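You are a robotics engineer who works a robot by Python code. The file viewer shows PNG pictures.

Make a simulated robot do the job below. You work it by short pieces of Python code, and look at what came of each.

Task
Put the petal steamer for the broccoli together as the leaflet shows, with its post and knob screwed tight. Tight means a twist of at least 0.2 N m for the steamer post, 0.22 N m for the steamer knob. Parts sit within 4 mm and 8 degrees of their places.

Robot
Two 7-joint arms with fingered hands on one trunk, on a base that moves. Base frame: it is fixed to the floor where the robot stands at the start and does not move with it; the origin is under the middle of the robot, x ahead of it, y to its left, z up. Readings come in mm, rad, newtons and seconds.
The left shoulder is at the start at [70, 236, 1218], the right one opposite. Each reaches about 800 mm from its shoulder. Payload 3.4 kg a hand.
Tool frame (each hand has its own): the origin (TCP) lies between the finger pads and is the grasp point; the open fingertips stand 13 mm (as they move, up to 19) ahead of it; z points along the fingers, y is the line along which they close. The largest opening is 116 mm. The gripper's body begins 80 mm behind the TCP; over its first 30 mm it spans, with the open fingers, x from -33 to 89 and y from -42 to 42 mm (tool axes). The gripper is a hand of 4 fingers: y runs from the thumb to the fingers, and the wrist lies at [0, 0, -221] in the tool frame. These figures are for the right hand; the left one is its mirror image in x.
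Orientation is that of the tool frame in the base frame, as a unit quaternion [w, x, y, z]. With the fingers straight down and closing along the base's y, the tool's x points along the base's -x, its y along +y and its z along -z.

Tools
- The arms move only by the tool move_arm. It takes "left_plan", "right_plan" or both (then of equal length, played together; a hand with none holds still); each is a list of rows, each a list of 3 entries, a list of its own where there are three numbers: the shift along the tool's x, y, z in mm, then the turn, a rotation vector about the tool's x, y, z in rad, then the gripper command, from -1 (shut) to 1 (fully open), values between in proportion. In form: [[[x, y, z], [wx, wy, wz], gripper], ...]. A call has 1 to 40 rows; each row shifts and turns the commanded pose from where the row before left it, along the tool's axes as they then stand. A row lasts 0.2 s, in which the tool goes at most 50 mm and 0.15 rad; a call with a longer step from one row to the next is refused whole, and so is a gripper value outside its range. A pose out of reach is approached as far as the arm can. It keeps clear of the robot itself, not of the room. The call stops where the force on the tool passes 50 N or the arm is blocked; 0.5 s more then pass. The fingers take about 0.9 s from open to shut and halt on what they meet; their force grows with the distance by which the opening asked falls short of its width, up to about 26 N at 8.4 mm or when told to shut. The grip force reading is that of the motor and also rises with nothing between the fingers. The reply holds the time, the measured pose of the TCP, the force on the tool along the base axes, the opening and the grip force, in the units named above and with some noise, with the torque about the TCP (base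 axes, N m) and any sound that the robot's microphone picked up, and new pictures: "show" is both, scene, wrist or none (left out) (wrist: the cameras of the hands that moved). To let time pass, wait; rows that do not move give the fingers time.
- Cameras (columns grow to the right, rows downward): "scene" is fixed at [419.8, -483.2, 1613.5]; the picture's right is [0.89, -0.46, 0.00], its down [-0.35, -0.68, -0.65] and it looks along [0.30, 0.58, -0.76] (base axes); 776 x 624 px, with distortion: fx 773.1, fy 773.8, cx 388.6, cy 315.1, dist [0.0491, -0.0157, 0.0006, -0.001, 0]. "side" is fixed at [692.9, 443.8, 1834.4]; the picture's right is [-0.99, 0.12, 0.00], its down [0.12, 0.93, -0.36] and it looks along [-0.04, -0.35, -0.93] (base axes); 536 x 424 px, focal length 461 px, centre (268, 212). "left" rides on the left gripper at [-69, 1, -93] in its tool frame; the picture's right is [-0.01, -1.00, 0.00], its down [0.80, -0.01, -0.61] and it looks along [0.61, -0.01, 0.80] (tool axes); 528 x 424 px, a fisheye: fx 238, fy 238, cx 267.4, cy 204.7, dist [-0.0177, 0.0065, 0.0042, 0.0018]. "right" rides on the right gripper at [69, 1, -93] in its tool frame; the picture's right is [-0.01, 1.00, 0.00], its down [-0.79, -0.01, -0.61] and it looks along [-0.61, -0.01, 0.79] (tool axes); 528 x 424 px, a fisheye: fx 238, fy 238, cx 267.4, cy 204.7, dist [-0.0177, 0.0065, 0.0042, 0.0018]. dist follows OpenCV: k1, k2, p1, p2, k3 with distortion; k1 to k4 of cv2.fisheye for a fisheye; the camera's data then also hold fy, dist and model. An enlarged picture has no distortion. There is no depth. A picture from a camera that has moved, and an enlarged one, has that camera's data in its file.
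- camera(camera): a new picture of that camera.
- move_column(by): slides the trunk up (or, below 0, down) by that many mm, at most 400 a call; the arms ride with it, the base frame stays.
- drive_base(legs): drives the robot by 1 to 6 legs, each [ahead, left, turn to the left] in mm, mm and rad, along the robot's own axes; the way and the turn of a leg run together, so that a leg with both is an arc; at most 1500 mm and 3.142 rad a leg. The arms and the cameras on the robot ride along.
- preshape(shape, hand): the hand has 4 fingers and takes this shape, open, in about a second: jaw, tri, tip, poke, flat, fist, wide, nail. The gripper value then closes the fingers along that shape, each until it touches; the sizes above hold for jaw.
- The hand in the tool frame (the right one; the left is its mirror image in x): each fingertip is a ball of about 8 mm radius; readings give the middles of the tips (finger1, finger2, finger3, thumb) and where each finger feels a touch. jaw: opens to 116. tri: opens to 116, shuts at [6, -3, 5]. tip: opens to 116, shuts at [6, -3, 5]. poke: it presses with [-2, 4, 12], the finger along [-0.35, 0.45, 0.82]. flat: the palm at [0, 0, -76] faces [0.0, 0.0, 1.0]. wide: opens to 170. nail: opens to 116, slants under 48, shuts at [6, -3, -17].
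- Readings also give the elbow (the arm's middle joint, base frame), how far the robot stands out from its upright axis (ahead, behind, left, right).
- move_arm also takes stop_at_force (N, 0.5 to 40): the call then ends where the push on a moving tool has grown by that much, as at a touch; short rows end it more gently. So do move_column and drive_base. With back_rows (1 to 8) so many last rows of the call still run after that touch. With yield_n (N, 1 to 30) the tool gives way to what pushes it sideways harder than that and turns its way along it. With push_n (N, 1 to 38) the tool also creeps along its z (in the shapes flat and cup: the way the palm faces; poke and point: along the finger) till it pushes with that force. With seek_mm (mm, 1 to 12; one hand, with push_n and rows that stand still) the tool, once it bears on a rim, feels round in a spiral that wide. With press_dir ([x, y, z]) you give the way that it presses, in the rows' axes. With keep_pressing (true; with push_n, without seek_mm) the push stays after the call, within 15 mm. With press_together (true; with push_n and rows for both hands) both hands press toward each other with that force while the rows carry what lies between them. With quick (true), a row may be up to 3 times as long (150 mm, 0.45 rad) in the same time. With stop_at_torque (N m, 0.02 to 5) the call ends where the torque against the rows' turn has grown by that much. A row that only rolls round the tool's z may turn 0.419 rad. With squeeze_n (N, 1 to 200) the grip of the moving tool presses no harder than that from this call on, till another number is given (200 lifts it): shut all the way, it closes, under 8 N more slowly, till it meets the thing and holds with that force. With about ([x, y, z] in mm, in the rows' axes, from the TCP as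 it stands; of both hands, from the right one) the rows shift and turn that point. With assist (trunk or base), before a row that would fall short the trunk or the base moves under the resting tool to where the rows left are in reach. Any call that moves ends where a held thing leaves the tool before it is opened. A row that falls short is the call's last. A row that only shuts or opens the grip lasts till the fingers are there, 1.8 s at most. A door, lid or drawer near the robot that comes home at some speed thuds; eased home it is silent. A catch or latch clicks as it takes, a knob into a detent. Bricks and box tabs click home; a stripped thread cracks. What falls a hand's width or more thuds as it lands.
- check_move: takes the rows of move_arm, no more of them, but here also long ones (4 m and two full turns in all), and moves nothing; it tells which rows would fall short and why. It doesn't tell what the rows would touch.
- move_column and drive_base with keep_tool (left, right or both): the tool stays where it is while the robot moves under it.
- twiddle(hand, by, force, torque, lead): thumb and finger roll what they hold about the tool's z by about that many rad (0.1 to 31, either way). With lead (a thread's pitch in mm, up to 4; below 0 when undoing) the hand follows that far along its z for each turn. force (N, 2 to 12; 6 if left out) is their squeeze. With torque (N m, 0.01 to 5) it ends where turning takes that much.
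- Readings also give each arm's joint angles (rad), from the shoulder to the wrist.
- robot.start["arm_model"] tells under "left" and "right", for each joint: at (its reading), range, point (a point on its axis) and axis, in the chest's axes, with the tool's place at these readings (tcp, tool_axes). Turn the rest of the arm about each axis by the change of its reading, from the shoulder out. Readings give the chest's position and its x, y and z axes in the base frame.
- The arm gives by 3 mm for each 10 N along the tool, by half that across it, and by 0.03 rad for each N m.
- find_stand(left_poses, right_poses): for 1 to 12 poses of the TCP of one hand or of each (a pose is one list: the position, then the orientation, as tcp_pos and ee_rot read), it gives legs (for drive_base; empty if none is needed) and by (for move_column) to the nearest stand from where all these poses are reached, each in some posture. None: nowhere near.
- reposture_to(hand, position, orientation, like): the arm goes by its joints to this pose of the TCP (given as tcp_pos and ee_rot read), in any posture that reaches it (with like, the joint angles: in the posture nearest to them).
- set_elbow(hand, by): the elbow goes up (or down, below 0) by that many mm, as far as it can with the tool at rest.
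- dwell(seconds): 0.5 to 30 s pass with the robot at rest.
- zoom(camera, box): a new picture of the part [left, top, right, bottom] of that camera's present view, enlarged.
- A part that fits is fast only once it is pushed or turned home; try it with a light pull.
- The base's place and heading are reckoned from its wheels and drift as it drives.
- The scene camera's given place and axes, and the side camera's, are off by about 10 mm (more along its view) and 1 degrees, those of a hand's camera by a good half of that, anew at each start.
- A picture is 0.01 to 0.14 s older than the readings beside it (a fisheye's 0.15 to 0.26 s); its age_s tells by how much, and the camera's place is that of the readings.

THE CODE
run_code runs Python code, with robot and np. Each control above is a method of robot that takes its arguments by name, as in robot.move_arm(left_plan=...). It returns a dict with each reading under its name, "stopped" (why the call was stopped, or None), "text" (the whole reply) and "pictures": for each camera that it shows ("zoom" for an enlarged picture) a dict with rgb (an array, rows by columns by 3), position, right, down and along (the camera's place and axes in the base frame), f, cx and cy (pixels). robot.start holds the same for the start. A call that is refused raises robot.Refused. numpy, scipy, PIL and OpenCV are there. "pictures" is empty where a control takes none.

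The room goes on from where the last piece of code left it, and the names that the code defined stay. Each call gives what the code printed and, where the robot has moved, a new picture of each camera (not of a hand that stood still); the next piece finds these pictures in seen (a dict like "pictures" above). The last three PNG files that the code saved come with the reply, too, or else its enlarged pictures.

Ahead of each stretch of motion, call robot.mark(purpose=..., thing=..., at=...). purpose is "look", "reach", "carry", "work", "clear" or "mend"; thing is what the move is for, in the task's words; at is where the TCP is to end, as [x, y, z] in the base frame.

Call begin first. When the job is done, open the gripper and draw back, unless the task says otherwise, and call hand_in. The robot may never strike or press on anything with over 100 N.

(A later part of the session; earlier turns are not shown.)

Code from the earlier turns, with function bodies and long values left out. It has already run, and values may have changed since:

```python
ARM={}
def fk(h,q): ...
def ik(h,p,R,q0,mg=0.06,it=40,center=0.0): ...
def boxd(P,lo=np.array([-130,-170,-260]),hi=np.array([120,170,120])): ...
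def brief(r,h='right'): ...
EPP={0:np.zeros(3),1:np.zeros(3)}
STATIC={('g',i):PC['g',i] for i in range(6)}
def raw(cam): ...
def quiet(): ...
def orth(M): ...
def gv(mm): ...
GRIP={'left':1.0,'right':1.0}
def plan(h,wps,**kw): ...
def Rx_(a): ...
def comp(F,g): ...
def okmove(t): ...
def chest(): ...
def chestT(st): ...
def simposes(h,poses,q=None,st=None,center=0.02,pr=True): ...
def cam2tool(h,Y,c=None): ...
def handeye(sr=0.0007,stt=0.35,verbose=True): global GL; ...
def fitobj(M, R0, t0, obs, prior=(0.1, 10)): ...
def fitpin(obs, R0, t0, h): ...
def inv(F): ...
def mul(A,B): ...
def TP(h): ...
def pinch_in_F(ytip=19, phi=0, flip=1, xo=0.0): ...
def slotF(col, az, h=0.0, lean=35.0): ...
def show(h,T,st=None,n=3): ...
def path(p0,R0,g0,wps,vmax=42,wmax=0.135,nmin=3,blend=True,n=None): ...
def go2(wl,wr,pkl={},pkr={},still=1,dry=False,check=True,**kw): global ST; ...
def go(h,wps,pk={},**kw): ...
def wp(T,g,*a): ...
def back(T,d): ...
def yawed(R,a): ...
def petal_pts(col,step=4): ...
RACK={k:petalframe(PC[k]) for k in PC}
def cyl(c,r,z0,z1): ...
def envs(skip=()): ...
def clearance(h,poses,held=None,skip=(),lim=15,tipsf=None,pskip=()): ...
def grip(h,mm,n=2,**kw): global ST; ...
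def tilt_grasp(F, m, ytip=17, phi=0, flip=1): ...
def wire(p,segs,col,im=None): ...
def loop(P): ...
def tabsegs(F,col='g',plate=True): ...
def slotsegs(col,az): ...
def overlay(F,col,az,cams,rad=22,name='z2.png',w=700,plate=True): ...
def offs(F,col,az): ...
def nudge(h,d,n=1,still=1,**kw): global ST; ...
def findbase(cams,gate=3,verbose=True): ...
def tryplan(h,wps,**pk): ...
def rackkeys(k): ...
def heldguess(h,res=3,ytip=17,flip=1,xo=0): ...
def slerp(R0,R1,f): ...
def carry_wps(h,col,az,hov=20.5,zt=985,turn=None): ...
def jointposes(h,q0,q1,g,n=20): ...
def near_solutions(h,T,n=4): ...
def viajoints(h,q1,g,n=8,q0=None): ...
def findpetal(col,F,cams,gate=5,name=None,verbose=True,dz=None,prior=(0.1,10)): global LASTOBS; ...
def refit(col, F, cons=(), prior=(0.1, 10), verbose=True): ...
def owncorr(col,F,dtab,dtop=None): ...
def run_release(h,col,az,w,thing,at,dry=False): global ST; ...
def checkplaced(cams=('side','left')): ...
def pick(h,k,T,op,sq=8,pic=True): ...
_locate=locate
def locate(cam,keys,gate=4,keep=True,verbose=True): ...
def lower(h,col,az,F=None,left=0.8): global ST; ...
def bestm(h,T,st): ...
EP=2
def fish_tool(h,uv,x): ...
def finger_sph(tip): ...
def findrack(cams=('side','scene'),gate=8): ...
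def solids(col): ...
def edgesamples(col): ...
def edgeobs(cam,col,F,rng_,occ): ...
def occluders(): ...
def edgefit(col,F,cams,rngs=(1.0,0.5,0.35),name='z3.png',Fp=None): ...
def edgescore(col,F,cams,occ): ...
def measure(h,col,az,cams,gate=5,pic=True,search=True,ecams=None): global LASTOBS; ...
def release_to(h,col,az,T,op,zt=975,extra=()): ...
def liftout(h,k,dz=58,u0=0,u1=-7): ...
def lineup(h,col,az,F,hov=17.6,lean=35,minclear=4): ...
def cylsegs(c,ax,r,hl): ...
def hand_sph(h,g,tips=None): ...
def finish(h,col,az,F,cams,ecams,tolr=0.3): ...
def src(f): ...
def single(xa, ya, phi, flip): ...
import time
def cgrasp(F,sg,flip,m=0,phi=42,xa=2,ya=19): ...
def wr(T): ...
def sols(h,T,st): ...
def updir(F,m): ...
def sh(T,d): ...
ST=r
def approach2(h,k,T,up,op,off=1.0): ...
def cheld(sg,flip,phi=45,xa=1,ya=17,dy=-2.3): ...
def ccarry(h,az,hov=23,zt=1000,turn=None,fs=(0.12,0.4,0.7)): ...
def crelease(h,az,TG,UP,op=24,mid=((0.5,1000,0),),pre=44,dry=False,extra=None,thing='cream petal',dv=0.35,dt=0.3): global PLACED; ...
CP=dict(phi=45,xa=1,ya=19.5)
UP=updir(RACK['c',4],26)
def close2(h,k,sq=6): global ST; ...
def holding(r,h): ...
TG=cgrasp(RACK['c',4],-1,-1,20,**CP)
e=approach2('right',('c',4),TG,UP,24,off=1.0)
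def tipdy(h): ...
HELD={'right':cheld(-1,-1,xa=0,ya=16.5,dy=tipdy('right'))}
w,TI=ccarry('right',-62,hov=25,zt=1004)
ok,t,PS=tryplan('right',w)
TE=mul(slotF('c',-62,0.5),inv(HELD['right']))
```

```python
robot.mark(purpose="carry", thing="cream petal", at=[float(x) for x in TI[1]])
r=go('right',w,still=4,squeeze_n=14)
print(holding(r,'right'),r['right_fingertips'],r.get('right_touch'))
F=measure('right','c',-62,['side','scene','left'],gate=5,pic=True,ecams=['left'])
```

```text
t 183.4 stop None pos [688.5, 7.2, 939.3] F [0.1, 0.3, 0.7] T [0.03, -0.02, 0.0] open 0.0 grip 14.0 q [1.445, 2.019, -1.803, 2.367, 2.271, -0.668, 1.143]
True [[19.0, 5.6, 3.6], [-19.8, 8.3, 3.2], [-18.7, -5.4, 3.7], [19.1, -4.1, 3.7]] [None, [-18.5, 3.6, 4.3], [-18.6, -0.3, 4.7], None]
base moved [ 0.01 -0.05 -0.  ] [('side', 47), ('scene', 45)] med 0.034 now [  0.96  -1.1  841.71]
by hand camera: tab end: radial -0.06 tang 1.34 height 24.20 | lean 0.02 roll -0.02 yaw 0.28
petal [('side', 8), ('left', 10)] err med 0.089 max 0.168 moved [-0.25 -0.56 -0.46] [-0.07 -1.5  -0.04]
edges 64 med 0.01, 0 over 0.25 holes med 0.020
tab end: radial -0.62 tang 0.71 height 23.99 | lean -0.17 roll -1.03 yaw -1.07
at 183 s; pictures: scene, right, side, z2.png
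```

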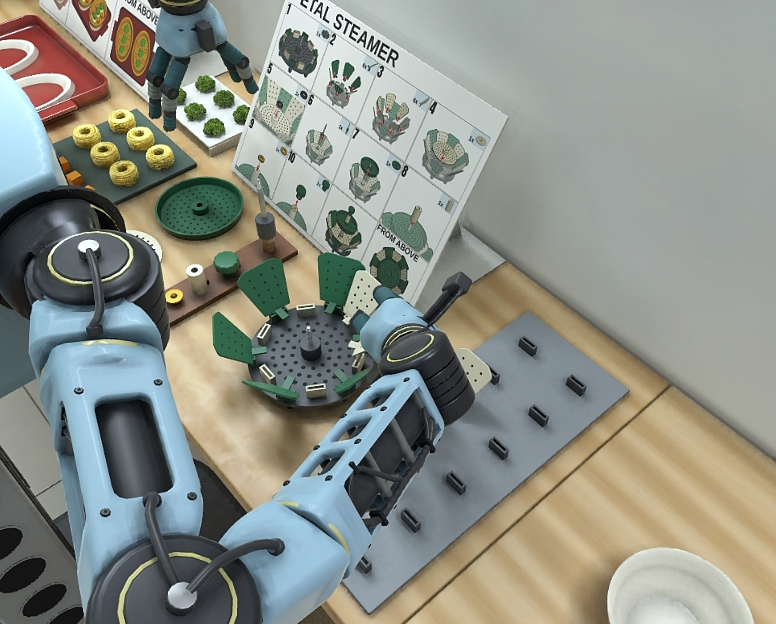

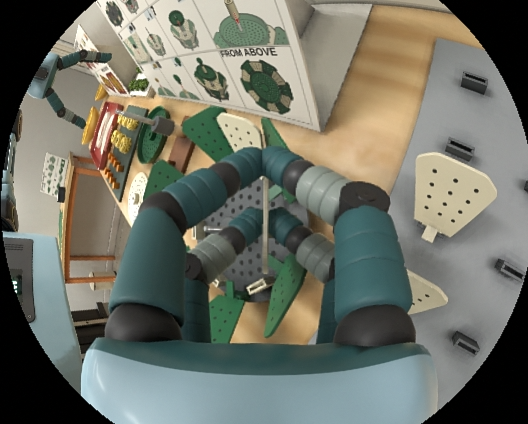

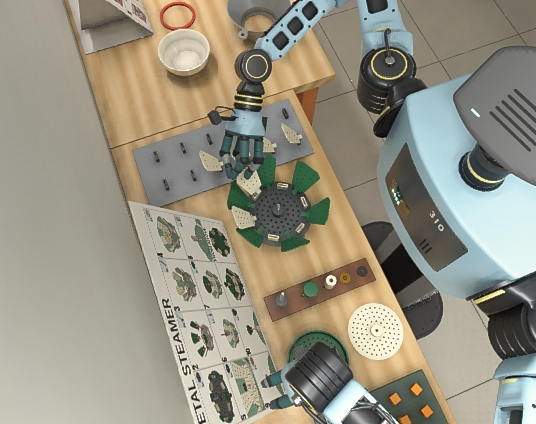

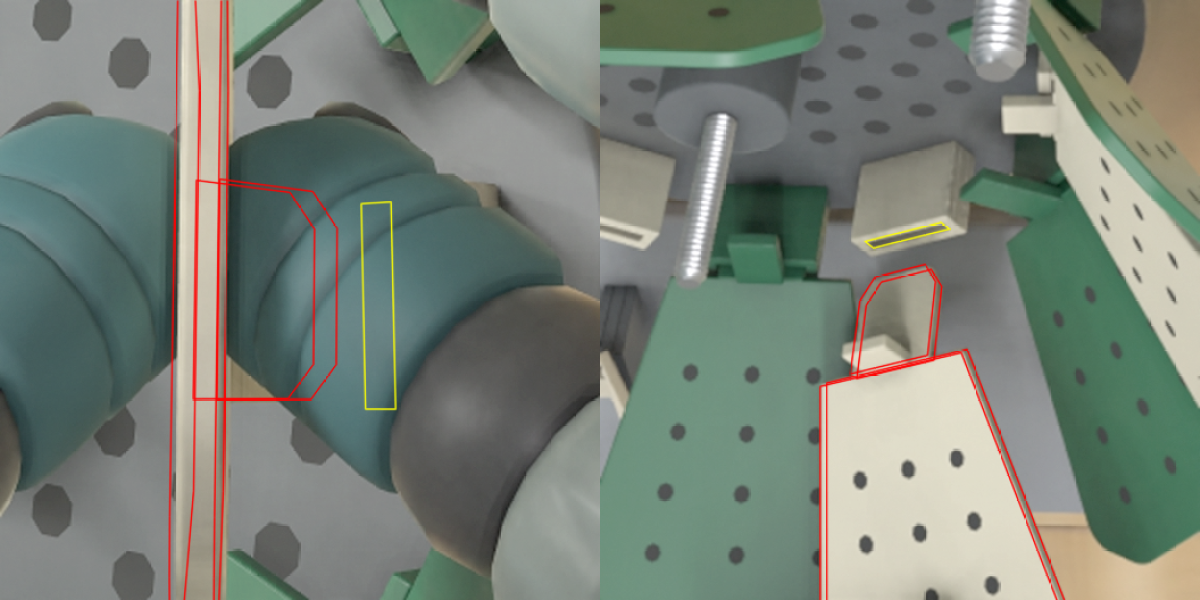

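```python
r=lineup('right','c',-62,F,hov=18.0,minclear=3)
F=measure('right','c',-62,['side','scene','left'],gate=2.5,pic=True,ecams=['left','side'])
```

```text
right clearances {('hand', ('placed', 'g', -92)): (6.3, 2), ('hand', ('rack', 'c', 2)): (8.2, 2), ('hand', ('placed', 'g', -32)): (5.5, 2)}
t 184.7 stop None pos [687.2, 5.3, 932.8] F [-0.2, -0.4, -0.2] T [0.0, 0.01, -0.01] open 0.0 grip 13.6 q [1.461, 2.018, -1.85, 2.347, 2.306, -0.665, 1.065]
base moved [ 0. -0.  0.] [('side', 47), ('scene', 44)] med 0.032 now [  0.96  -1.1  841.71]
by hand camera: tab end: radial -0.03 tang -0.29 height 17.34 | lean 0.02 roll 0.31 yaw -0.37
petal [('side', 8), ('left', 10)] err med 0.069 max 0.100 moved [ 0.43  0.33 -0.26] [-0.19  0.14 -0.25]
edges 116 med 0.06, 6 over 0.25 holes med 0.027
tab end: radial 0.28 tang -0.24 height 17.63 | lean -0.46 roll -0.10 yaw -0.51
at 185 s; pictures: scene, right, side, z2.png
```

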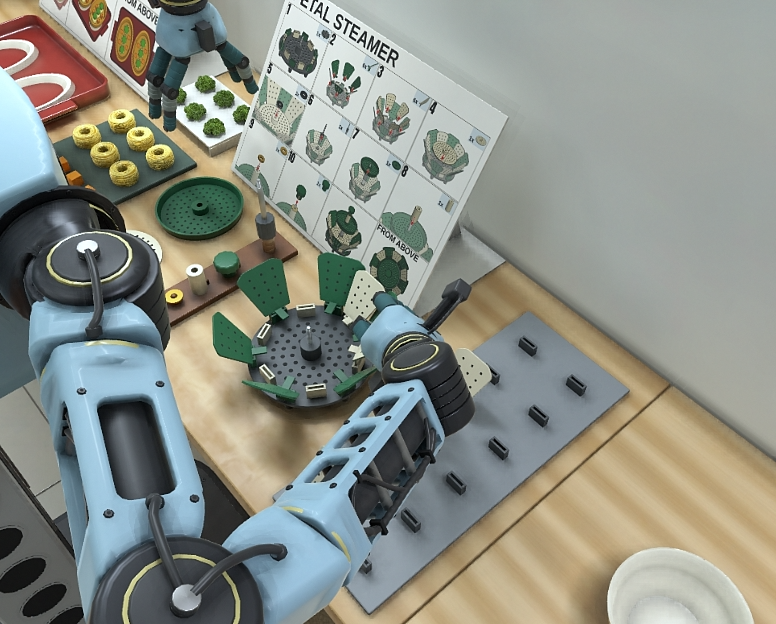

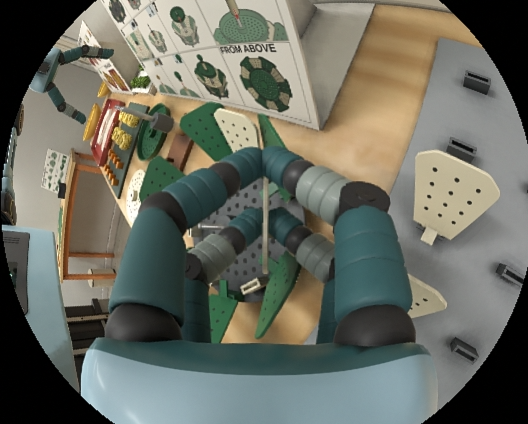

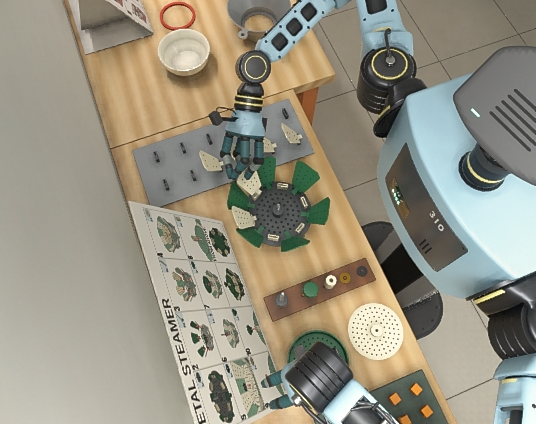

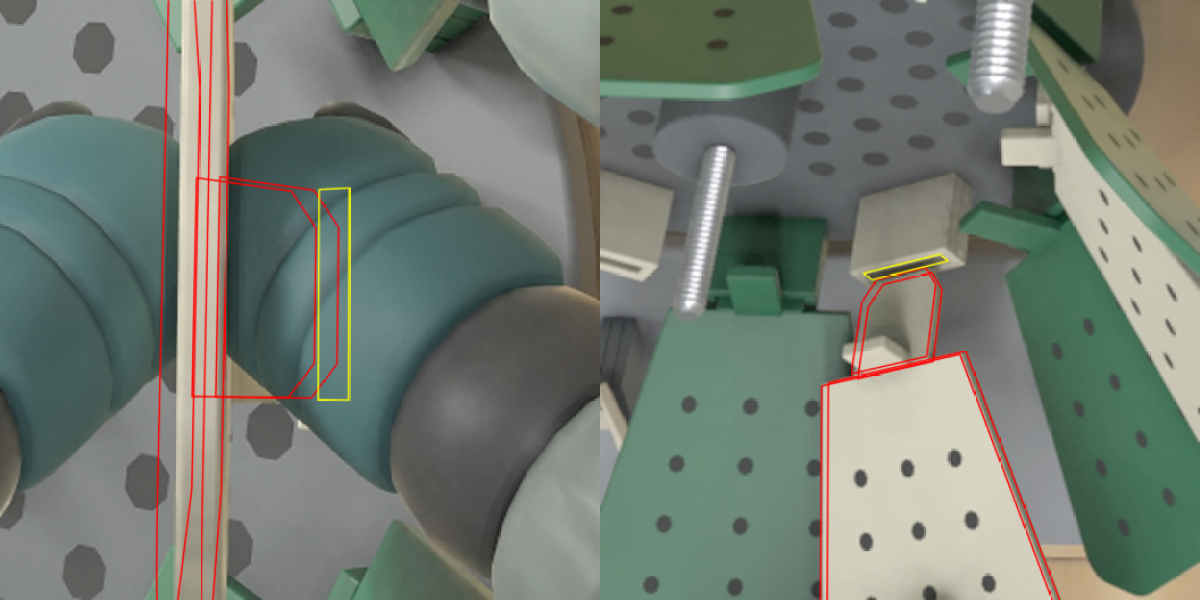

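```python
r=lower('right','c',-62,F,left=0.6)
F=measure('right','c',-62,['side','scene','left'],gate=3,pic=True,ecams=['left','side'])
print(r['right_fingertips'],r.get('right_touch'))
```

```text
tab end: radial 0.28 tang -0.24 height 17.63 | lean -0.46 roll -0.10 yaw -0.51
t 187.3 stop None pos [684.9, 5.1, 917.7] F [0.7, -0.6, 0.4] T [0.02, -0.04, 0.02] open 0.0 grip 14.1 q [1.47, 2.009, -1.906, 2.335, 2.304, -0.641, 1.023]
mean force [0.41, 0.16, 0.35]
base moved [-0. -0. -0.] [('side', 47), ('scene', 44)] med 0.035 now [  0.96  -1.1  841.71]
by hand camera: tab end: radial -0.73 tang -2.02 height 2.50 | lean -0.56 roll -0.28 yaw -0.36
petal [('side', 8), ('left', 10)] err med 0.084 max 0.120 moved [ 0.26 -0.15  0.52] [-0.31  0.68  2.3 ]
edges 98 med 0.02, 12 over 0.25 holes med 0.025
tab end: radial -0.19 tang 0.22 height 2.03 | lean -0.86 roll 1.77 yaw -1.46
[[19.0, 5.6, 3.6], [-19.8, 8.3, 3.2], [-18.7, -5.4, 3.7], [19.1, -4.1, 3.7]] [None, [-18.6, 3.1, 3.9], [-19.5, 0.4, 3.4], None]
at 187 s; pictures: scene, right, side, z2.png
```

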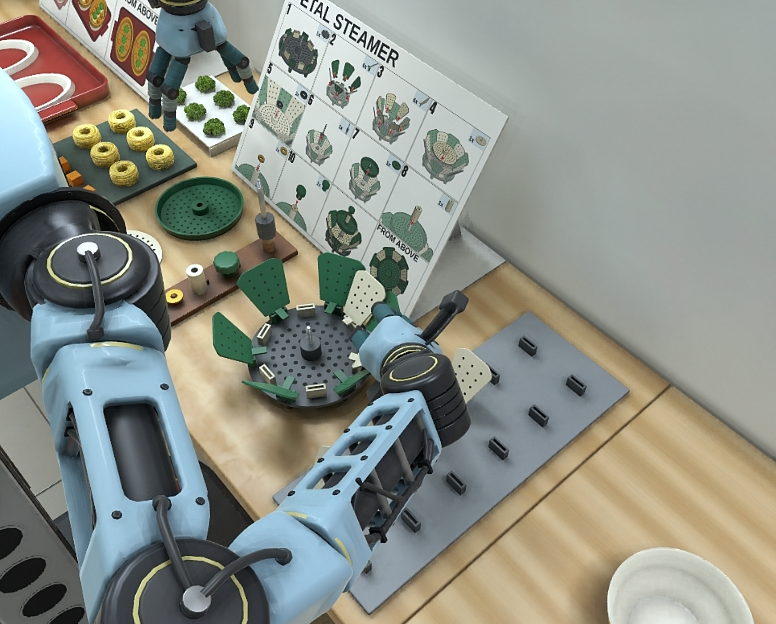

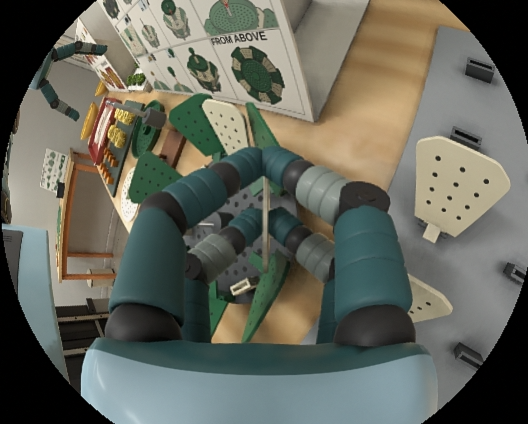

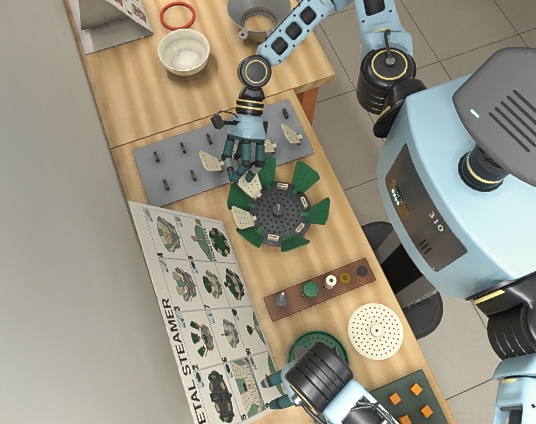

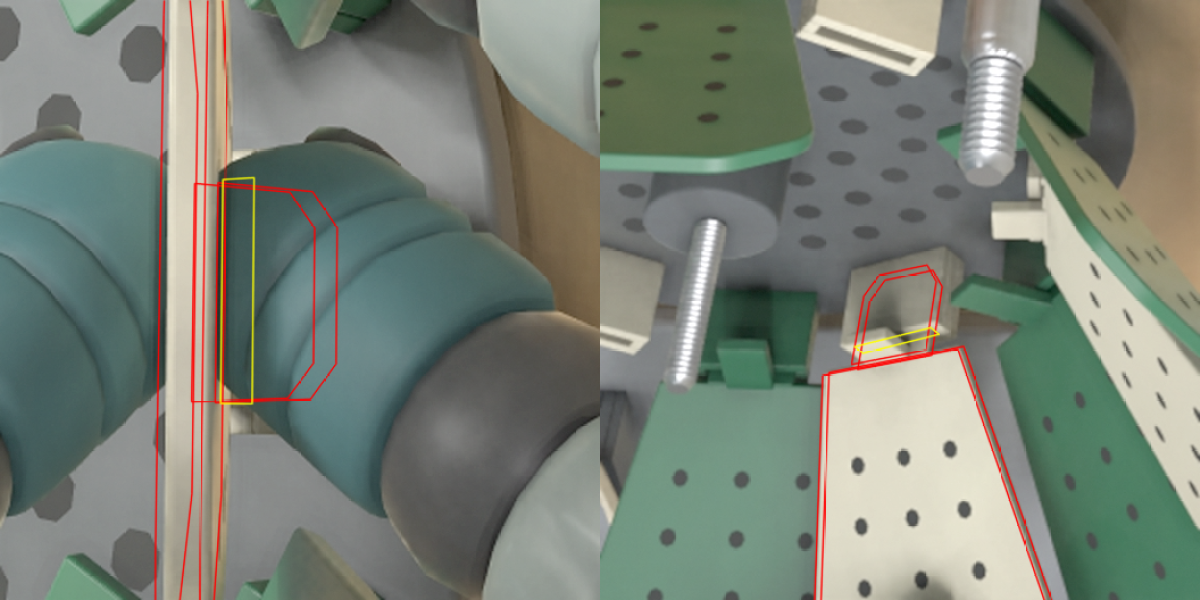

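```python
def track(h,poses,q,st,center=0.03):
    Rc,tc=chestT(st); a=ARM[h]; mm=9; em=0; bd=1e9
    for (p,R,*_) in poses:
        q,e=ik(h,Rc.T@(p-tc),Rc.T@R,q,0.03,it=15,center=center); P=fk(h,q)[2]
        mm=min(mm,np.minimum(q-a['lo'],a['hi']-q).min()); em=max(em,e); bd=min(bd,boxd(P[5]),boxd(P[3]),boxd((P[3]+P[5])/2))
    return q,mm,em,bd
def cpath(T0,az,sg,flip,turn,n=10):
    TI=cgrasp(slotF('c',az,0),sg,flip,0,**CP); Rs=yawed(TI[0],-turn); out=[(T0[1],T0[0])]
    for f in np.linspace(0,1,n):
        p=T0[1]+(TI[1]-T0[1])*f; p[2]=990; out.append((p,yawed(slerp(T0[0],Rs,f),turn*f)))
    return out+[(TI[1],TI[0])]
t0=time.time()
QS={-1:np.array([1.4,1.05,-1.65,1.05,2.4,-1.6,0.03]),1:np.array([1.7,0.6,-2.3,1.6,1.7,-1.8,0.7])}
for st in [(-292,177,0,1160),(-292,177,0,1260),(-400,177,0,1200),(-400,177,0,1280),(-430,230,0,1250),(-400,120,0,1300)]:
    print(st)
    for i,sg,az,turn in [(3,-1,118,118),(2,1,58,58),(1,1,-122,-122),(0,1,178,-182),(0,-1,178,178),(0,-1,178,-182),(1,-1,-122,-122)]:
        T0=cgrasp(RACK['c',i],sg,-1,10,**CP); P=cpath(T0,az,sg,-1,turn)
        q,m0,e0,b0=track('right',P[:1]*3,QS[sg],st); q1,m1,e1,b1=track('right',P[1:],q,st); q2,m2,e2,b2=track('right',P[-1:]*2,q1,st)
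        print('  c%d sg%d az%d turn%d pick e%.3f | path m%.2f e%.3f box%d | end m%.2f e%.3f'%(i,sg,az,turn,e0,m1,e1,b1,m2,e2),q2.round(1))
print(time.time()-t0); quiet()
```

```text
(-292, 177, 0, 1160)
  c3 sg-1 az118 turn118 pick e0.000 | path m0.03 e0.000 box209 | end m0.14 e0.000 [ 1.7 -0.  -2.   1.7  2.2 -1.9 -0.2]
  c2 sg1 az58 turn58 pick e0.000 | path m0.03 e0.000 box149 | end m0.21 e0.000 [ 1.9 -0.2 -2.2  1.9  1.6 -1.8  0.7]
  c1 sg1 az-122 turn-122 pick e0.000 | path m0.03 e0.000 box222 | end m0.06 e0.000 [ 2.2  1.9 -2.5  2.1  2.2 -1.6  2.1]
  c0 sg1 az178 turn-182 pick e0.000 | path m0.03 e0.442 box184 | end m0.03 e0.291 [ 1.6  2.5 -2.5  2.5  2.1 -0.8  2.2]
  c0 sg-1 az178 turn178 pick e0.000 | path m0.03 e0.079 box0 | end m0.03 e0.000 [ 1.9 -0.2 -2.1  2.5  1.8 -1.8 -0.2]
  c0 sg-1 az178 turn-182 pick e0.000 | path m0.03 e1.250 box206 | end m0.03 e1.181 [ 0.9  2.5 -2.5  2.5  1.2  0.6  2.6]
  c1 sg-1 az-122 turn-122 pick e0.000 | path m0.03 e0.607 box206 | end m0.03 e0.444 [ 1.5  2.5 -2.5  2.5  2.8 -0.1  0.4]
(-292, 177, 0, 1260)
  c3 sg-1 az118 turn118 pick e0.000 | path m0.03 e0.000 box209 | end m0.13 e0.000 [ 1.4 -0.  -2.1  1.5  1.9 -1.9 -0.2]
  c2 sg1 az58 turn58 pick e0.000 | path m0.12 e0.000 box149 | end m0.19 e0.000 [ 1.6 -0.2 -2.3  1.7  1.4 -1.8  0.7]
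  c1 sg1 az-122 turn-122 pick e0.000 | path m0.15 e0.000 box233 | end m0.18 e0.000 [ 1.6  1.5 -2.4  1.9  2.3 -1.2  1.8]
  c0 sg1 az178 turn-182 pick e0.000 | path m0.03 e0.226 box164 | end m0.03 e0.060 [ 1.3  2.  -2.5  2.5  2.8 -0.2  1.5]
  c0 sg-1 az178 turn178 pick e0.000 | path m0.04 e0.000 box0 | end m0.15 e0.000 [ 1.5 -0.2 -2.4  2.2  1.4 -1.9 -0.2]
  c0 sg-1 az178 turn-182 pick e0.000 | path m0.03 e0.755 box0 | end m0.14 e0.000 [-0.7  0.1 -0.9  2.2  1.7  1.9  0.9]
  c1 sg-1 az-122 turn-122 pick e0.000 | path m0.03 e0.388 box206 | end m0.03 e0.336 [ 1.4  2.5 -2.5  2.5  2.8 -0.   0.3]
(-400, 177, 0, 1200)
  c3 sg-1 az118 turn118 pick e0.141 | path m0.03 e0.036 box202 | end m0.16 e0.000 [ 1.7 -0.2 -2.3  1.3  2.2 -1.9 -0.6]
  c2 sg1 az58 turn58 pick e0.000 | path m0.08 e0.000 box209 | end m0.24 e0.000 [ 1.7 -0.1 -2.2  1.5  1.4 -1.8  0.3]
  c1 sg1 az-122 turn-122 pick e0.000 | path m0.03 e0.000 box272 | end m0.25 e0.000 [ 1.8  1.3 -2.3  1.7  2.6 -1.4  1.8]
  c0 sg1 az178 turn-182 pick e0.000 | path m0.03 e0.189 box185 | end m0.03 e0.060 [ 1.8  1.9 -2.5  2.5  1.7 -0.4  3. ]
  c0 sg-1 az178 turn178 pick e0.000 | path m0.03 e0.000 box91 | end m0.19 e0.000 [ 1.8  0.  -2.3  2.3  1.4 -1.8 -0.6]
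  c0 sg-1 az178 turn-182 pick e0.000 | path m0.03 e0.504 box0 | end m0.14 e0.000 [-0.4 -0.1 -0.8  2.3  1.7  1.9  0.5]
  c1 sg-1 az-122 turn-122 pick e0.000 | path m0.03 e0.393 box129 | end m0.03 e0.190 [-0.6  1.5 -0.5  2.5  2.6  1.   1.1]
(-400, 177, 0, 1280)
  c3 sg-1 az118 turn118 pick e0.238 | path m0.03 e0.141 box201 | end m0.13 e0.000 [ 1.5 -0.3 -2.4  1.   2.1 -1.8 -0.7]
  c2 sg1 az58 turn58 pick e0.000 | path m0.19 e0.000 box208 | end m0.22 e0.000 [ 1.5 -0.2 -2.3  1.3  1.2 -1.7  0.3]
  c1 sg1 az-122 turn-122 pick e0.000 | path m0.09 e0.000 box275 | end m0.32 e0.000 [ 1.3  1.2 -2.1  1.5  2.5 -1.3  1.7]
  c0 sg1 az178 turn-182 pick e0.000 | path m0.03 e0.045 box168 | end m0.03 e0.009 [ 1.1  1.5 -2.1  2.3  1.7  0.1  3. ]
  c0 sg-1 az178 turn178 pick e0.000 | path m0.03 e0.000 box91 | end m0.15 e0.000 [ 1.5  0.  -2.4  2.1  1.2 -1.9 -0.6]
  c0 sg-1 az178 turn-182 pick e0.000 | path m0.03 e0.253 box0 | end m0.19 e0.000 [-0.4  0.  -0.8  2.1  1.9  1.8  0.7]
  c1 sg-1 az-122 turn-122 pick e0.000 | path m0.03 e0.169 box110 | end m0.10 e0.000 [ 0.9  1.4 -2.   2.4  2.6  1.1  1.2]
(-430, 230, 0, 1250)
  c3 sg-1 az118 turn118 pick e0.380 | path m0.03 e0.275 box213 | end m0.12 e0.000 [ 1.6 -0.1 -2.4  1.2  2.1 -1.8 -0.7]
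  c2 sg1 az58 turn58 pick e0.000 | path m0.20 e0.000 box224 | end m0.28 e0.000 [ 1.6  0.  -2.3  1.5  1.2 -1.7  0.3]
  c1 sg1 az-122 turn-122 pick e0.000 | path m0.03 e0.000 box276 | end m0.24 e0.000 [ 1.5  1.1 -2.2  1.3  2.6 -1.5  1.6]
  c0 sg1 az178 turn-182 pick e0.000 | path m0.07 e0.000 box231 | end m0.08 e0.000 [ 1.7  1.8 -2.5  2.3  2.3 -0.3  2.4]
  c0 sg-1 az178 turn178 pick e0.000 | path m0.03 e0.000 box121 | end m0.14 e0.000 [ 1.7  0.2 -2.4  2.2  1.1 -1.8 -0.7]
  c0 sg-1 az178 turn-182 pick e0.000 | path m0.03 e0.293 box0 | end m0.22 e0.000 [-0.4  0.1 -0.6  2.2  2.   1.8  0.6]
  c1 sg-1 az-122 turn-122 pick e0.000 | path m0.03 e0.127 box171 | end m0.10 e0.000 [ 0.2  1.6 -1.2  2.4  2.7  0.9  1.2]
(-400, 120, 0, 1300)
  c3 sg-1 az118 turn118 pick e0.190 | path m0.03 e0.045 box170 | end m0.03 e0.036 [ 1.2 -0.4 -2.1  0.7  1.8 -2.  -0.7]
  c2 sg1 az58 turn58 pick e0.000 | path m0.03 e0.000 box180 | end m0.04 e0.000 [ 1.3 -0.4 -2.2  1.   1.1 -1.8  0.2]
  c1 sg1 az-122 turn-122 pick e0.000 | path m0.12 e0.000 box262 | end m0.35 e0.000 [ 1.3  1.1 -2.   1.5  2.5 -1.2  1.8]
  c0 sg1 az178 turn-182 pick e0.000 | path m0.03 e0.045 box124 | end m0.22 e0.000 [ 1.   1.3 -2.1  2.3  2.3  0.3  2.4]
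  c0 sg-1 az178 turn178 pick e0.000 | path m0.03 e0.000 box91 | end m0.15 e0.000 [ 1.4 -0.2 -2.4  1.8  1.3 -1.9 -0.7]
  c0 sg-1 az178 turn-182 pick e0.000 | path m0.03 e0.182 box0 | end m0.17 e0.000 [-0.3 -0.1 -0.8  1.8  1.8  1.8  0.8]
  c1 sg-1 az-122 turn-122 pick e0.000 | path m0.03 e0.108 box66 | end m0.17 e0.000 [ 0.3  1.2 -1.5  2.3  2.5  1.2  1. ]
2.0237674713134766
at 187 s; pictures: none, as the robot has not moved
```

```python
CP=dict(phi=45,xa=0.5,ya=19.5)
TG=cgrasp(RACK['c',3],-1,-1,12,**CP); UP=updir(RACK['c',3],16); print(wr(TG))
w=crelease('right',-62,TG,UP,mid=((0.5,968,0),),dv=0.22,dt=0.35,dry=True)
clearance('right',[(TG[1]+UP*d,TG[0],gv(24)) for d in (42,30,20,15,10,5,0)],lim=25)
r=crelease('right',-62,TG,UP,mid=((0.5,968,0),),dv=0.22,dt=0.35)
checkplaced(('side','scene'))
findrack()
quiet()
```

```text
[ 189. -314. 1043.]
1 [ 1.48  2.   -1.89  2.32  2.31 -0.66  1.03] 0.0 wrist d 284 elbow [-316. -319. 1151.]
2 [ 1.48  2.02 -1.86  2.32  2.32 -0.7   1.05] 0.0 wrist d 285 elbow [-321. -317. 1151.]
3 [ 1.5   2.04 -1.83  2.31  2.33 -0.74  1.06] 0.0 wrist d 287 elbow [-325. -316. 1151.]
4 [ 1.54  1.97 -1.81  2.21  2.38 -0.87  0.98] 0.0 wrist d 310 elbow [-306. -322. 1147.]
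5 [ 1.57  1.87 -1.8   2.1   2.42 -0.99  0.89] 0.0 wrist d 338 elbow [-281. -329. 1144.]
6 [ 1.6   1.78 -1.79  1.98  2.45 -1.11  0.81] 0.0 wrist d 365 elbow [-254. -333. 1144.]
7 [ 1.61  1.68 -1.78  1.86  2.48 -1.23  0.72] 0.0 wrist d 392 elbow [-226. -334. 1145.]
8 [ 1.61  1.57 -1.78  1.73  2.49 -1.34  0.62] 0.0 wrist d 418 elbow [-198. -333. 1147.]
9 [ 1.61  1.46 -1.77  1.6   2.5  -1.44  0.51] 0.0 wrist d 444 elbow [-168. -328. 1148.]
10 [ 1.6   1.35 -1.77  1.46  2.49 -1.55  0.4 ] 0.0 wrist d 468 elbow [-140. -320. 1148.]
11 [ 1.58  1.25 -1.77  1.33  2.47 -1.65  0.29] 0.0 wrist d 491 elbow [-112. -309. 1147.]
12 [ 1.57  1.18 -1.76  1.24  2.45 -1.71  0.22] 0.0 wrist d 504 elbow [ -96. -301. 1146.]
13 [ 1.55  1.17 -1.76  1.23  2.45 -1.69  0.2 ] 0.0 wrist d 505 elbow [ -94. -300. 1143.]
18 every row is in reach
right clearances {('hand', ('rack', 'c', 2)): (10.5, 1), ('hand', ('placed', 'g', -92)): (7.7, 1), ('hand', ('placed', 'g', -32)): (14.4, 1), ('hand', ('placed', 'c', -62)): (1.0, 2)}
right clearances {('hand', ('rack', 'c', 3)): (8.2, 5)}
18 every row is in reach
right clearances {('hand', ('rack', 'c', 2)): (10.5, 1), ('hand', ('placed', 'g', -92)): (7.7, 1), ('hand', ('placed', 'g', -32)): (14.4, 1), ('hand', ('placed', 'c', -62)): (1.0, 2)}
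base moved [0. 0. 0.] [('side', 47), ('scene', 44)] med 0.034 now [  0.96  -1.1  841.71]
g 148 [('side', 12), ('scene', 12)] tab end: radial -0.23 tang 0.32 height -0.35 | lean 1.88 roll 0.03 yaw -0.00
g -152 [('side', 12)] tab end: radial -0.36 tang -0.42 height -0.08 | lean 1.85 roll -0.08 yaw -0.10
g -92 [('side', 7)] tab end: radial -0.41 tang 0.23 height -0.12 | lean 1.82 roll -0.10 yaw -0.05
g 88 [('side', 12), ('scene', 12)] tab end: radial -0.24 tang -0.34 height -0.35 | lean 1.96 roll 0.01 yaw -0.01
g 28 [('side', 12), ('scene', 12)] tab end: radial -0.31 tang -0.19 height -0.26 | lean 1.95 roll -0.54 yaw -0.04
g -32 [('side', 10)] tab end: radial -0.41 tang 0.28 height 0.15 | lean 1.77 roll -0.24 yaw -0.01
c -2 [('side', 12), ('scene', 12)] tab end: radial -0.37 tang 0.31 height -0.31 | lean 1.89 roll -0.08 yaw -0.00
c -62 [('side', 8)] tab end: radial 0.44 tang -0.51 height -0.15 | lean -0.79 roll 1.82 yaw -1.29
rack from start: du -19.2 dv 1.9 yaw -0.42 [(('c', 0), 'side', 12), (('c', 3), 'side', 12), (('c', 3), 'scene', 10)] med 0.021
at 187 s; pictures: scene, side
```

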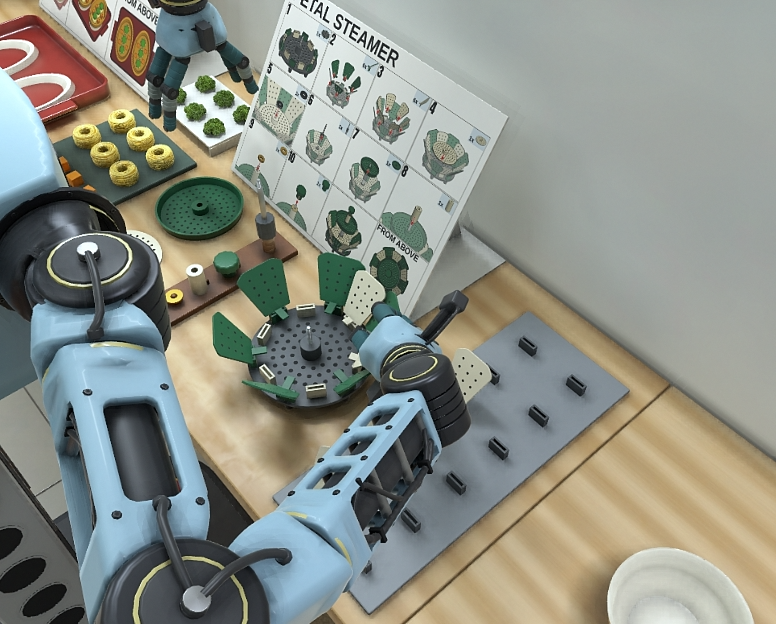

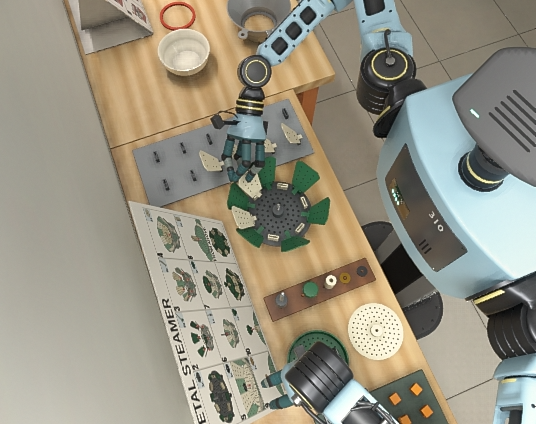

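```python
r=crelease('right',-62,TG,UP,mid=((0.5,968,0),),dv=0.0,dt=0.3)
if r:
    checkplaced(('side','scene'))
    findrack()
quiet()
```

```text
18 every row is in reach
right clearances {('hand', ('rack', 'c', 2)): (9.7, 1), ('hand', ('placed', 'g', -92)): (8.5, 1), ('hand', ('placed', 'g', -32)): (14.6, 1), ('hand', ('placed', 'c', -62)): (2.2, 1)}
t 191.8 stop None pos [786.4, -44.8, 940.8] F [-0.3, -0.4, -0.3] T [-0.02, 0.03, 0.03] open 24.5 grip 0.2 q [1.548, 1.182, -1.773, 1.236, 2.449, -1.684, 0.195]
base moved [-0.01  0.05  0.  ] [('side', 48)] med 0.02 now [  0.97  -1.05 841.71]
g 148 [('side', 12)] tab end: radial -0.23 tang 0.13 height 0.27 | lean 1.89 roll 0.03 yaw -0.00
g -152 [('side', 12)] tab end: radial -0.31 tang -0.37 height -0.06 | lean 1.82 roll -0.05 yaw -0.09
g -92 [('side', 11)] tab end: radial -0.57 tang 0.38 height 0.49 | lean 1.72 roll -0.04 yaw -0.02
g 88 [('side', 12), ('scene', 11)] tab end: radial -0.25 tang -0.29 height -0.36 | lean 1.91 roll 0.03 yaw -0.04
g 28 [('side', 12), ('scene', 12)] tab end: radial -0.33 tang -0.23 height -0.26 | lean 1.95 roll -0.50 yaw -0.04
g -32 [('side', 11), ('scene', 9)] tab end: radial -0.36 tang 0.08 height -0.26 | lean 1.87 roll -0.24 yaw -0.13
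c -2 [('side', 12), ('scene', 12)] tab end: radial -0.37 tang 0.26 height -0.31 | lean 1.89 roll -0.08 yaw -0.01
c -62 [('side', 12)] tab end: radial -0.41 tang -0.19 height -0.07 | lean 1.79 roll 0.45 yaw -0.01
rack from start: du -19.1 dv 1.9 yaw -0.38 [(('c', 0), 'side', 12), (('c', 1), 'side', 12), (('c', 2), 'side', 12), (('c', 3), 'side', 12), (('c', 0), 'scene', 12)] med 0.058
at 192 s; pictures: scene, right, side
```

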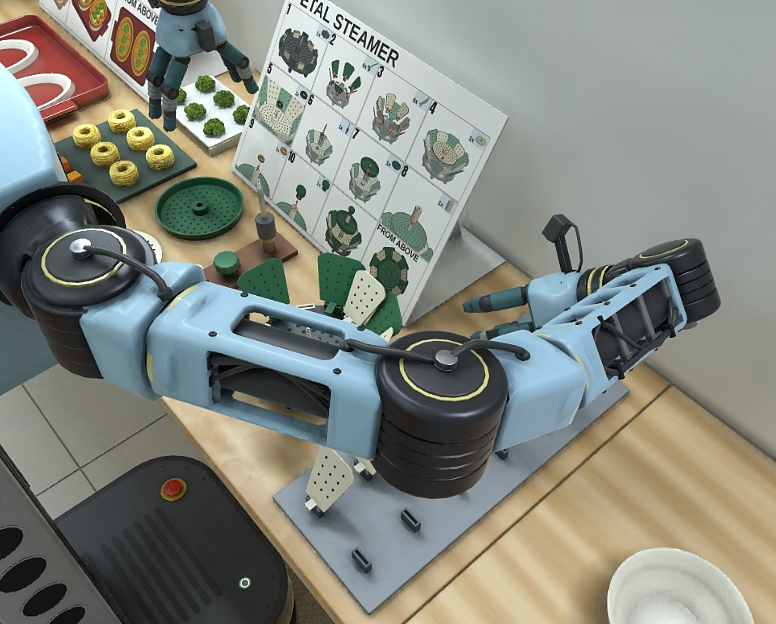

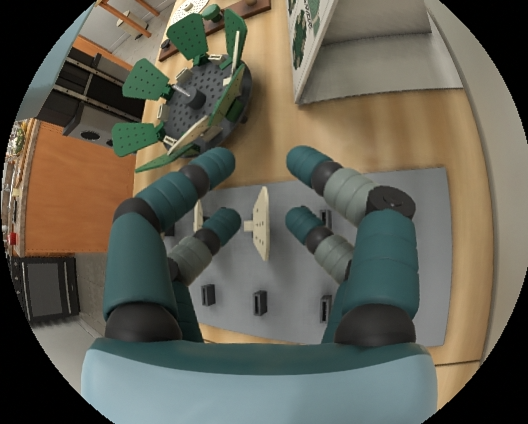

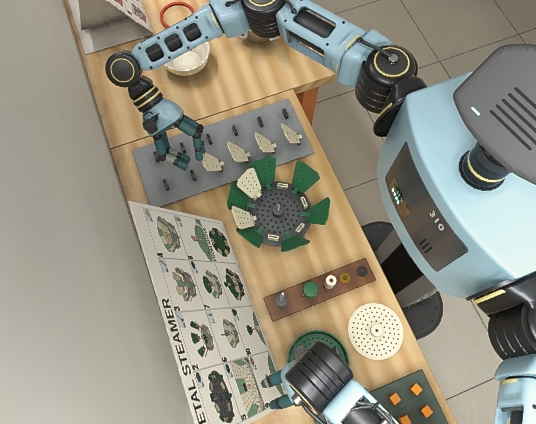

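```python
TG=cgrasp(RACK['c',3],-1,-1,12,phi=45,xa=0.5,ya=20.5)
e=approach2('right',('c',3),TG,UP,24,off=0.3)
if np.abs(e).max()<3.5:
    r=close2('right',('c',3))
    if holding(r,'right'):
        r=liftout('right',('c',3),dz=28,u0=0,u1=-2); print(holding(r,'right'))
quiet()
```

```text
locate right {('c', 3): 0, 'b': 32} med 0.026 max 0.48 rot [-1.1 -0.2  0.8] shift [ 1.18 -0.29 -0.77] at pts [-1.22  0.5   0.95]
right clearances {('hand', ('rack', 'c', 3)): (8.8, 3)}
t 193.3 stop None pos [766.8, -49.4, 900.8] F [-0.2, 0.5, 1.3] T [0.0, -0.01, 0.0] open 24.5 grip 0.0 q [1.461, 1.227, -1.784, 1.302, 2.44, -1.599, 0.133]
locate right {('c', 3): 0, 'b': 21} med 0.019 max 0.67 rot [ 1.  -0.9 -2.8] shift [ 2.66  1.07 -1.38] at pts [-2.21 -0.91  0.89]
tool error in the petal frame [ 0.146 -1.235 -0.778]
pinch at [ 0.2 19.1  0.5] shift 0.96
t 195.7 stop None pos [766.8, -48.3, 901.2] F [0.9, 0.4, -0.7] T [0.02, 0.0, 0.01] open 0.0 grip 5.6 q [1.459, 1.223, -1.784, 1.297, 2.442, -1.597, 0.131]
[[18.6, 7.2, 5.7], [-19.0, 6.3, 4.0], [-19.3, -8.2, 3.9], [18.7, -5.1, 4.7]] [None, [-17.8, 0.7, 3.2], [-18.9, -1.1, 4.8], None] [-0.1, 0.06, 0.05]
t 197.8 stop None pos [762.1, -47.3, 930.1] F [-0.7, -0.3, 0.0] T [0.01, -0.01, 0.0] open 0.0 grip 5.7 q [1.504, 1.272, -1.749, 1.367, 2.429, -1.634, 0.202]
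[[18.6, 7.2, 5.7], [-19.0, 6.3, 4.0], [-19.3, -8.2, 3.9], [18.7, -5.1, 4.7]] [None, [-17.9, 0.6, 3.5], [-19.2, -1.6, 3.6], None]
True
at 198 s; pictures: scene, right, side
```

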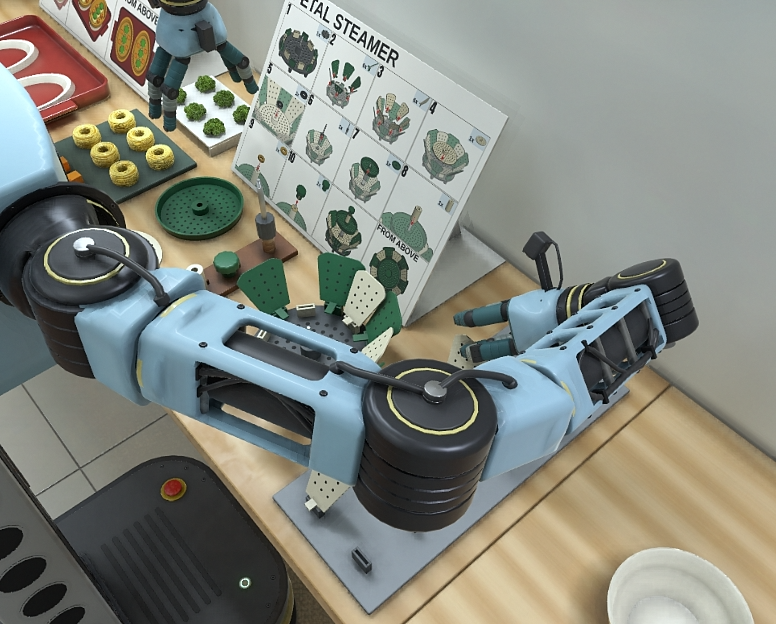

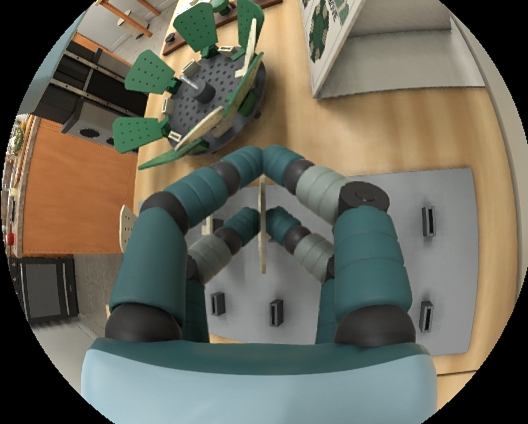

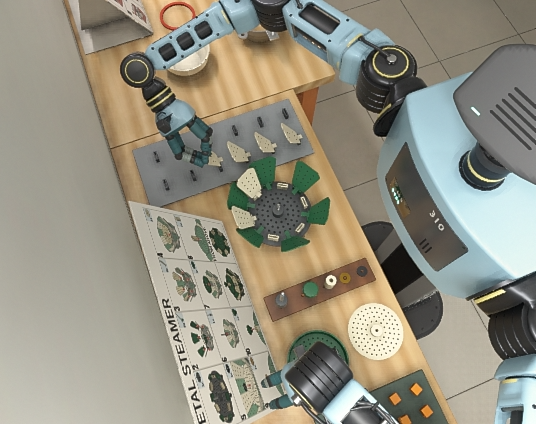

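```python
HELD={'right':cheld(-1,-1,xa=0,ya=19,dy=tipdy('right'))}
TI=mul(slotF('c',118,25),inv(HELD['right']))
robot.mark(purpose="carry", thing="cream petal", at=[float(x) for x in TI[1]])
r=robot.move_column(by=105); ST=r; print(r['stopped'],r.get('right_touch'))
r=robot.drive_base(legs=[[-108,0,0]]); ST=r; print(r['stopped'],r.get('right_touch'),r['robot x, y, heading'])
EP+=1; EPP[EP]=EPP[EP-1].copy()
raw('side'); raw('scene'); findbase(['side','scene'])
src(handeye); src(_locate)
for h in ('left','right'):
    try: locate(h,['b','d','t']+[k for k in STATIC if isinstance(k,tuple)],5)
    except Exception as e: print(h,e)
quiet()
```

```text
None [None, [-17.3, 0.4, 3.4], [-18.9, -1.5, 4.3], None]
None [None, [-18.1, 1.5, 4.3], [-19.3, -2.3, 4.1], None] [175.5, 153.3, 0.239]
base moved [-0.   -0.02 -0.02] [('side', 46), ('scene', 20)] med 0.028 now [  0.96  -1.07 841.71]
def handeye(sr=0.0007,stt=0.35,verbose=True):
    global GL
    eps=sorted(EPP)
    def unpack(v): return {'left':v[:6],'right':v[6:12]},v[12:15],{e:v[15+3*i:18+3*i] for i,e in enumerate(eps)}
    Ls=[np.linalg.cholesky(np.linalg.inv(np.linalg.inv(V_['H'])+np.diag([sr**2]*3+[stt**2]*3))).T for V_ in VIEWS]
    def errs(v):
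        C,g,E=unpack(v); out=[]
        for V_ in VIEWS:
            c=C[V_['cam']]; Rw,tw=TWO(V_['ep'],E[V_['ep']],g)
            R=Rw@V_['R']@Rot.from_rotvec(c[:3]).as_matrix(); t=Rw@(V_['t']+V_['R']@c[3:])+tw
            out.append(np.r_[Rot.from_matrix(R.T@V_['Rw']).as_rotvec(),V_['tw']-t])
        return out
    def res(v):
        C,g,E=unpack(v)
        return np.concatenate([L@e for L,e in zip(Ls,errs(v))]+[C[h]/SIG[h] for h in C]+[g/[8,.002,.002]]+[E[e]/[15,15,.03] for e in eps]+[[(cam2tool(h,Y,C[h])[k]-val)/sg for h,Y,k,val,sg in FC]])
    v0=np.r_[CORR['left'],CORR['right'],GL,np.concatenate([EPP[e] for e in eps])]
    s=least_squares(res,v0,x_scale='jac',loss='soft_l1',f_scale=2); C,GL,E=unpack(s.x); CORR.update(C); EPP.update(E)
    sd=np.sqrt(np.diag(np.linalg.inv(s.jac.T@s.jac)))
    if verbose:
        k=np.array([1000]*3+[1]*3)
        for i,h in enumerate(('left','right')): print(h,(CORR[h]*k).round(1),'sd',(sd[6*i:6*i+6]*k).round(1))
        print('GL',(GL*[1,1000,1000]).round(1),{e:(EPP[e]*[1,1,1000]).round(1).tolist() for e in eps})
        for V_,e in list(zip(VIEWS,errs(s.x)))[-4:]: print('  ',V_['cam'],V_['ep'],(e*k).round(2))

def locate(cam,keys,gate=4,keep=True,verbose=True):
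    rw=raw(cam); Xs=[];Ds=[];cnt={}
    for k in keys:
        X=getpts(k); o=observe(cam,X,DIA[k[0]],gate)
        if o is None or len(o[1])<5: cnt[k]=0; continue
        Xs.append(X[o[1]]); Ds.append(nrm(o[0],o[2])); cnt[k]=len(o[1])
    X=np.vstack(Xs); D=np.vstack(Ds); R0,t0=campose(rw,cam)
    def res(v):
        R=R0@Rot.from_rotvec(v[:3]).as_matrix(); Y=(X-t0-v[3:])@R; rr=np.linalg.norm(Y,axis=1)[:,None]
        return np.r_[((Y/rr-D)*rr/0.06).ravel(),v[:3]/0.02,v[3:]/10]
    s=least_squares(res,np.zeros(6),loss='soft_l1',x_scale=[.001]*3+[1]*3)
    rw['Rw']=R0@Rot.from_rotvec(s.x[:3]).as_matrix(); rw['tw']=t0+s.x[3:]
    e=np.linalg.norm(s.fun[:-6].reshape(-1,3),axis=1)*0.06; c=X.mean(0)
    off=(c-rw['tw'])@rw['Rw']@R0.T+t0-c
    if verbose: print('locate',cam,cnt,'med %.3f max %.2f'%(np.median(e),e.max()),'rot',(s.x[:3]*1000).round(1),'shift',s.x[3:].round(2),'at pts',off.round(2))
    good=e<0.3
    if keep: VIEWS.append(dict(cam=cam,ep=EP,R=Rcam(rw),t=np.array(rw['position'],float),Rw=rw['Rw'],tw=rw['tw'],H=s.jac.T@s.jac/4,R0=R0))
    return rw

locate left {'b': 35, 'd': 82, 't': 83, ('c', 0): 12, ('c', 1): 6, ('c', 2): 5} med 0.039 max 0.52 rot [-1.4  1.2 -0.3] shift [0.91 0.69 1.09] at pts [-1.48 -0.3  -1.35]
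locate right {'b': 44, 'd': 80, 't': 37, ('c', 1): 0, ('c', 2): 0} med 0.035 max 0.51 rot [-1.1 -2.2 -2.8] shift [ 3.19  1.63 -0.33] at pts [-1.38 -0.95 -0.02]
at 204 s; pictures: scene, right, left, side
```

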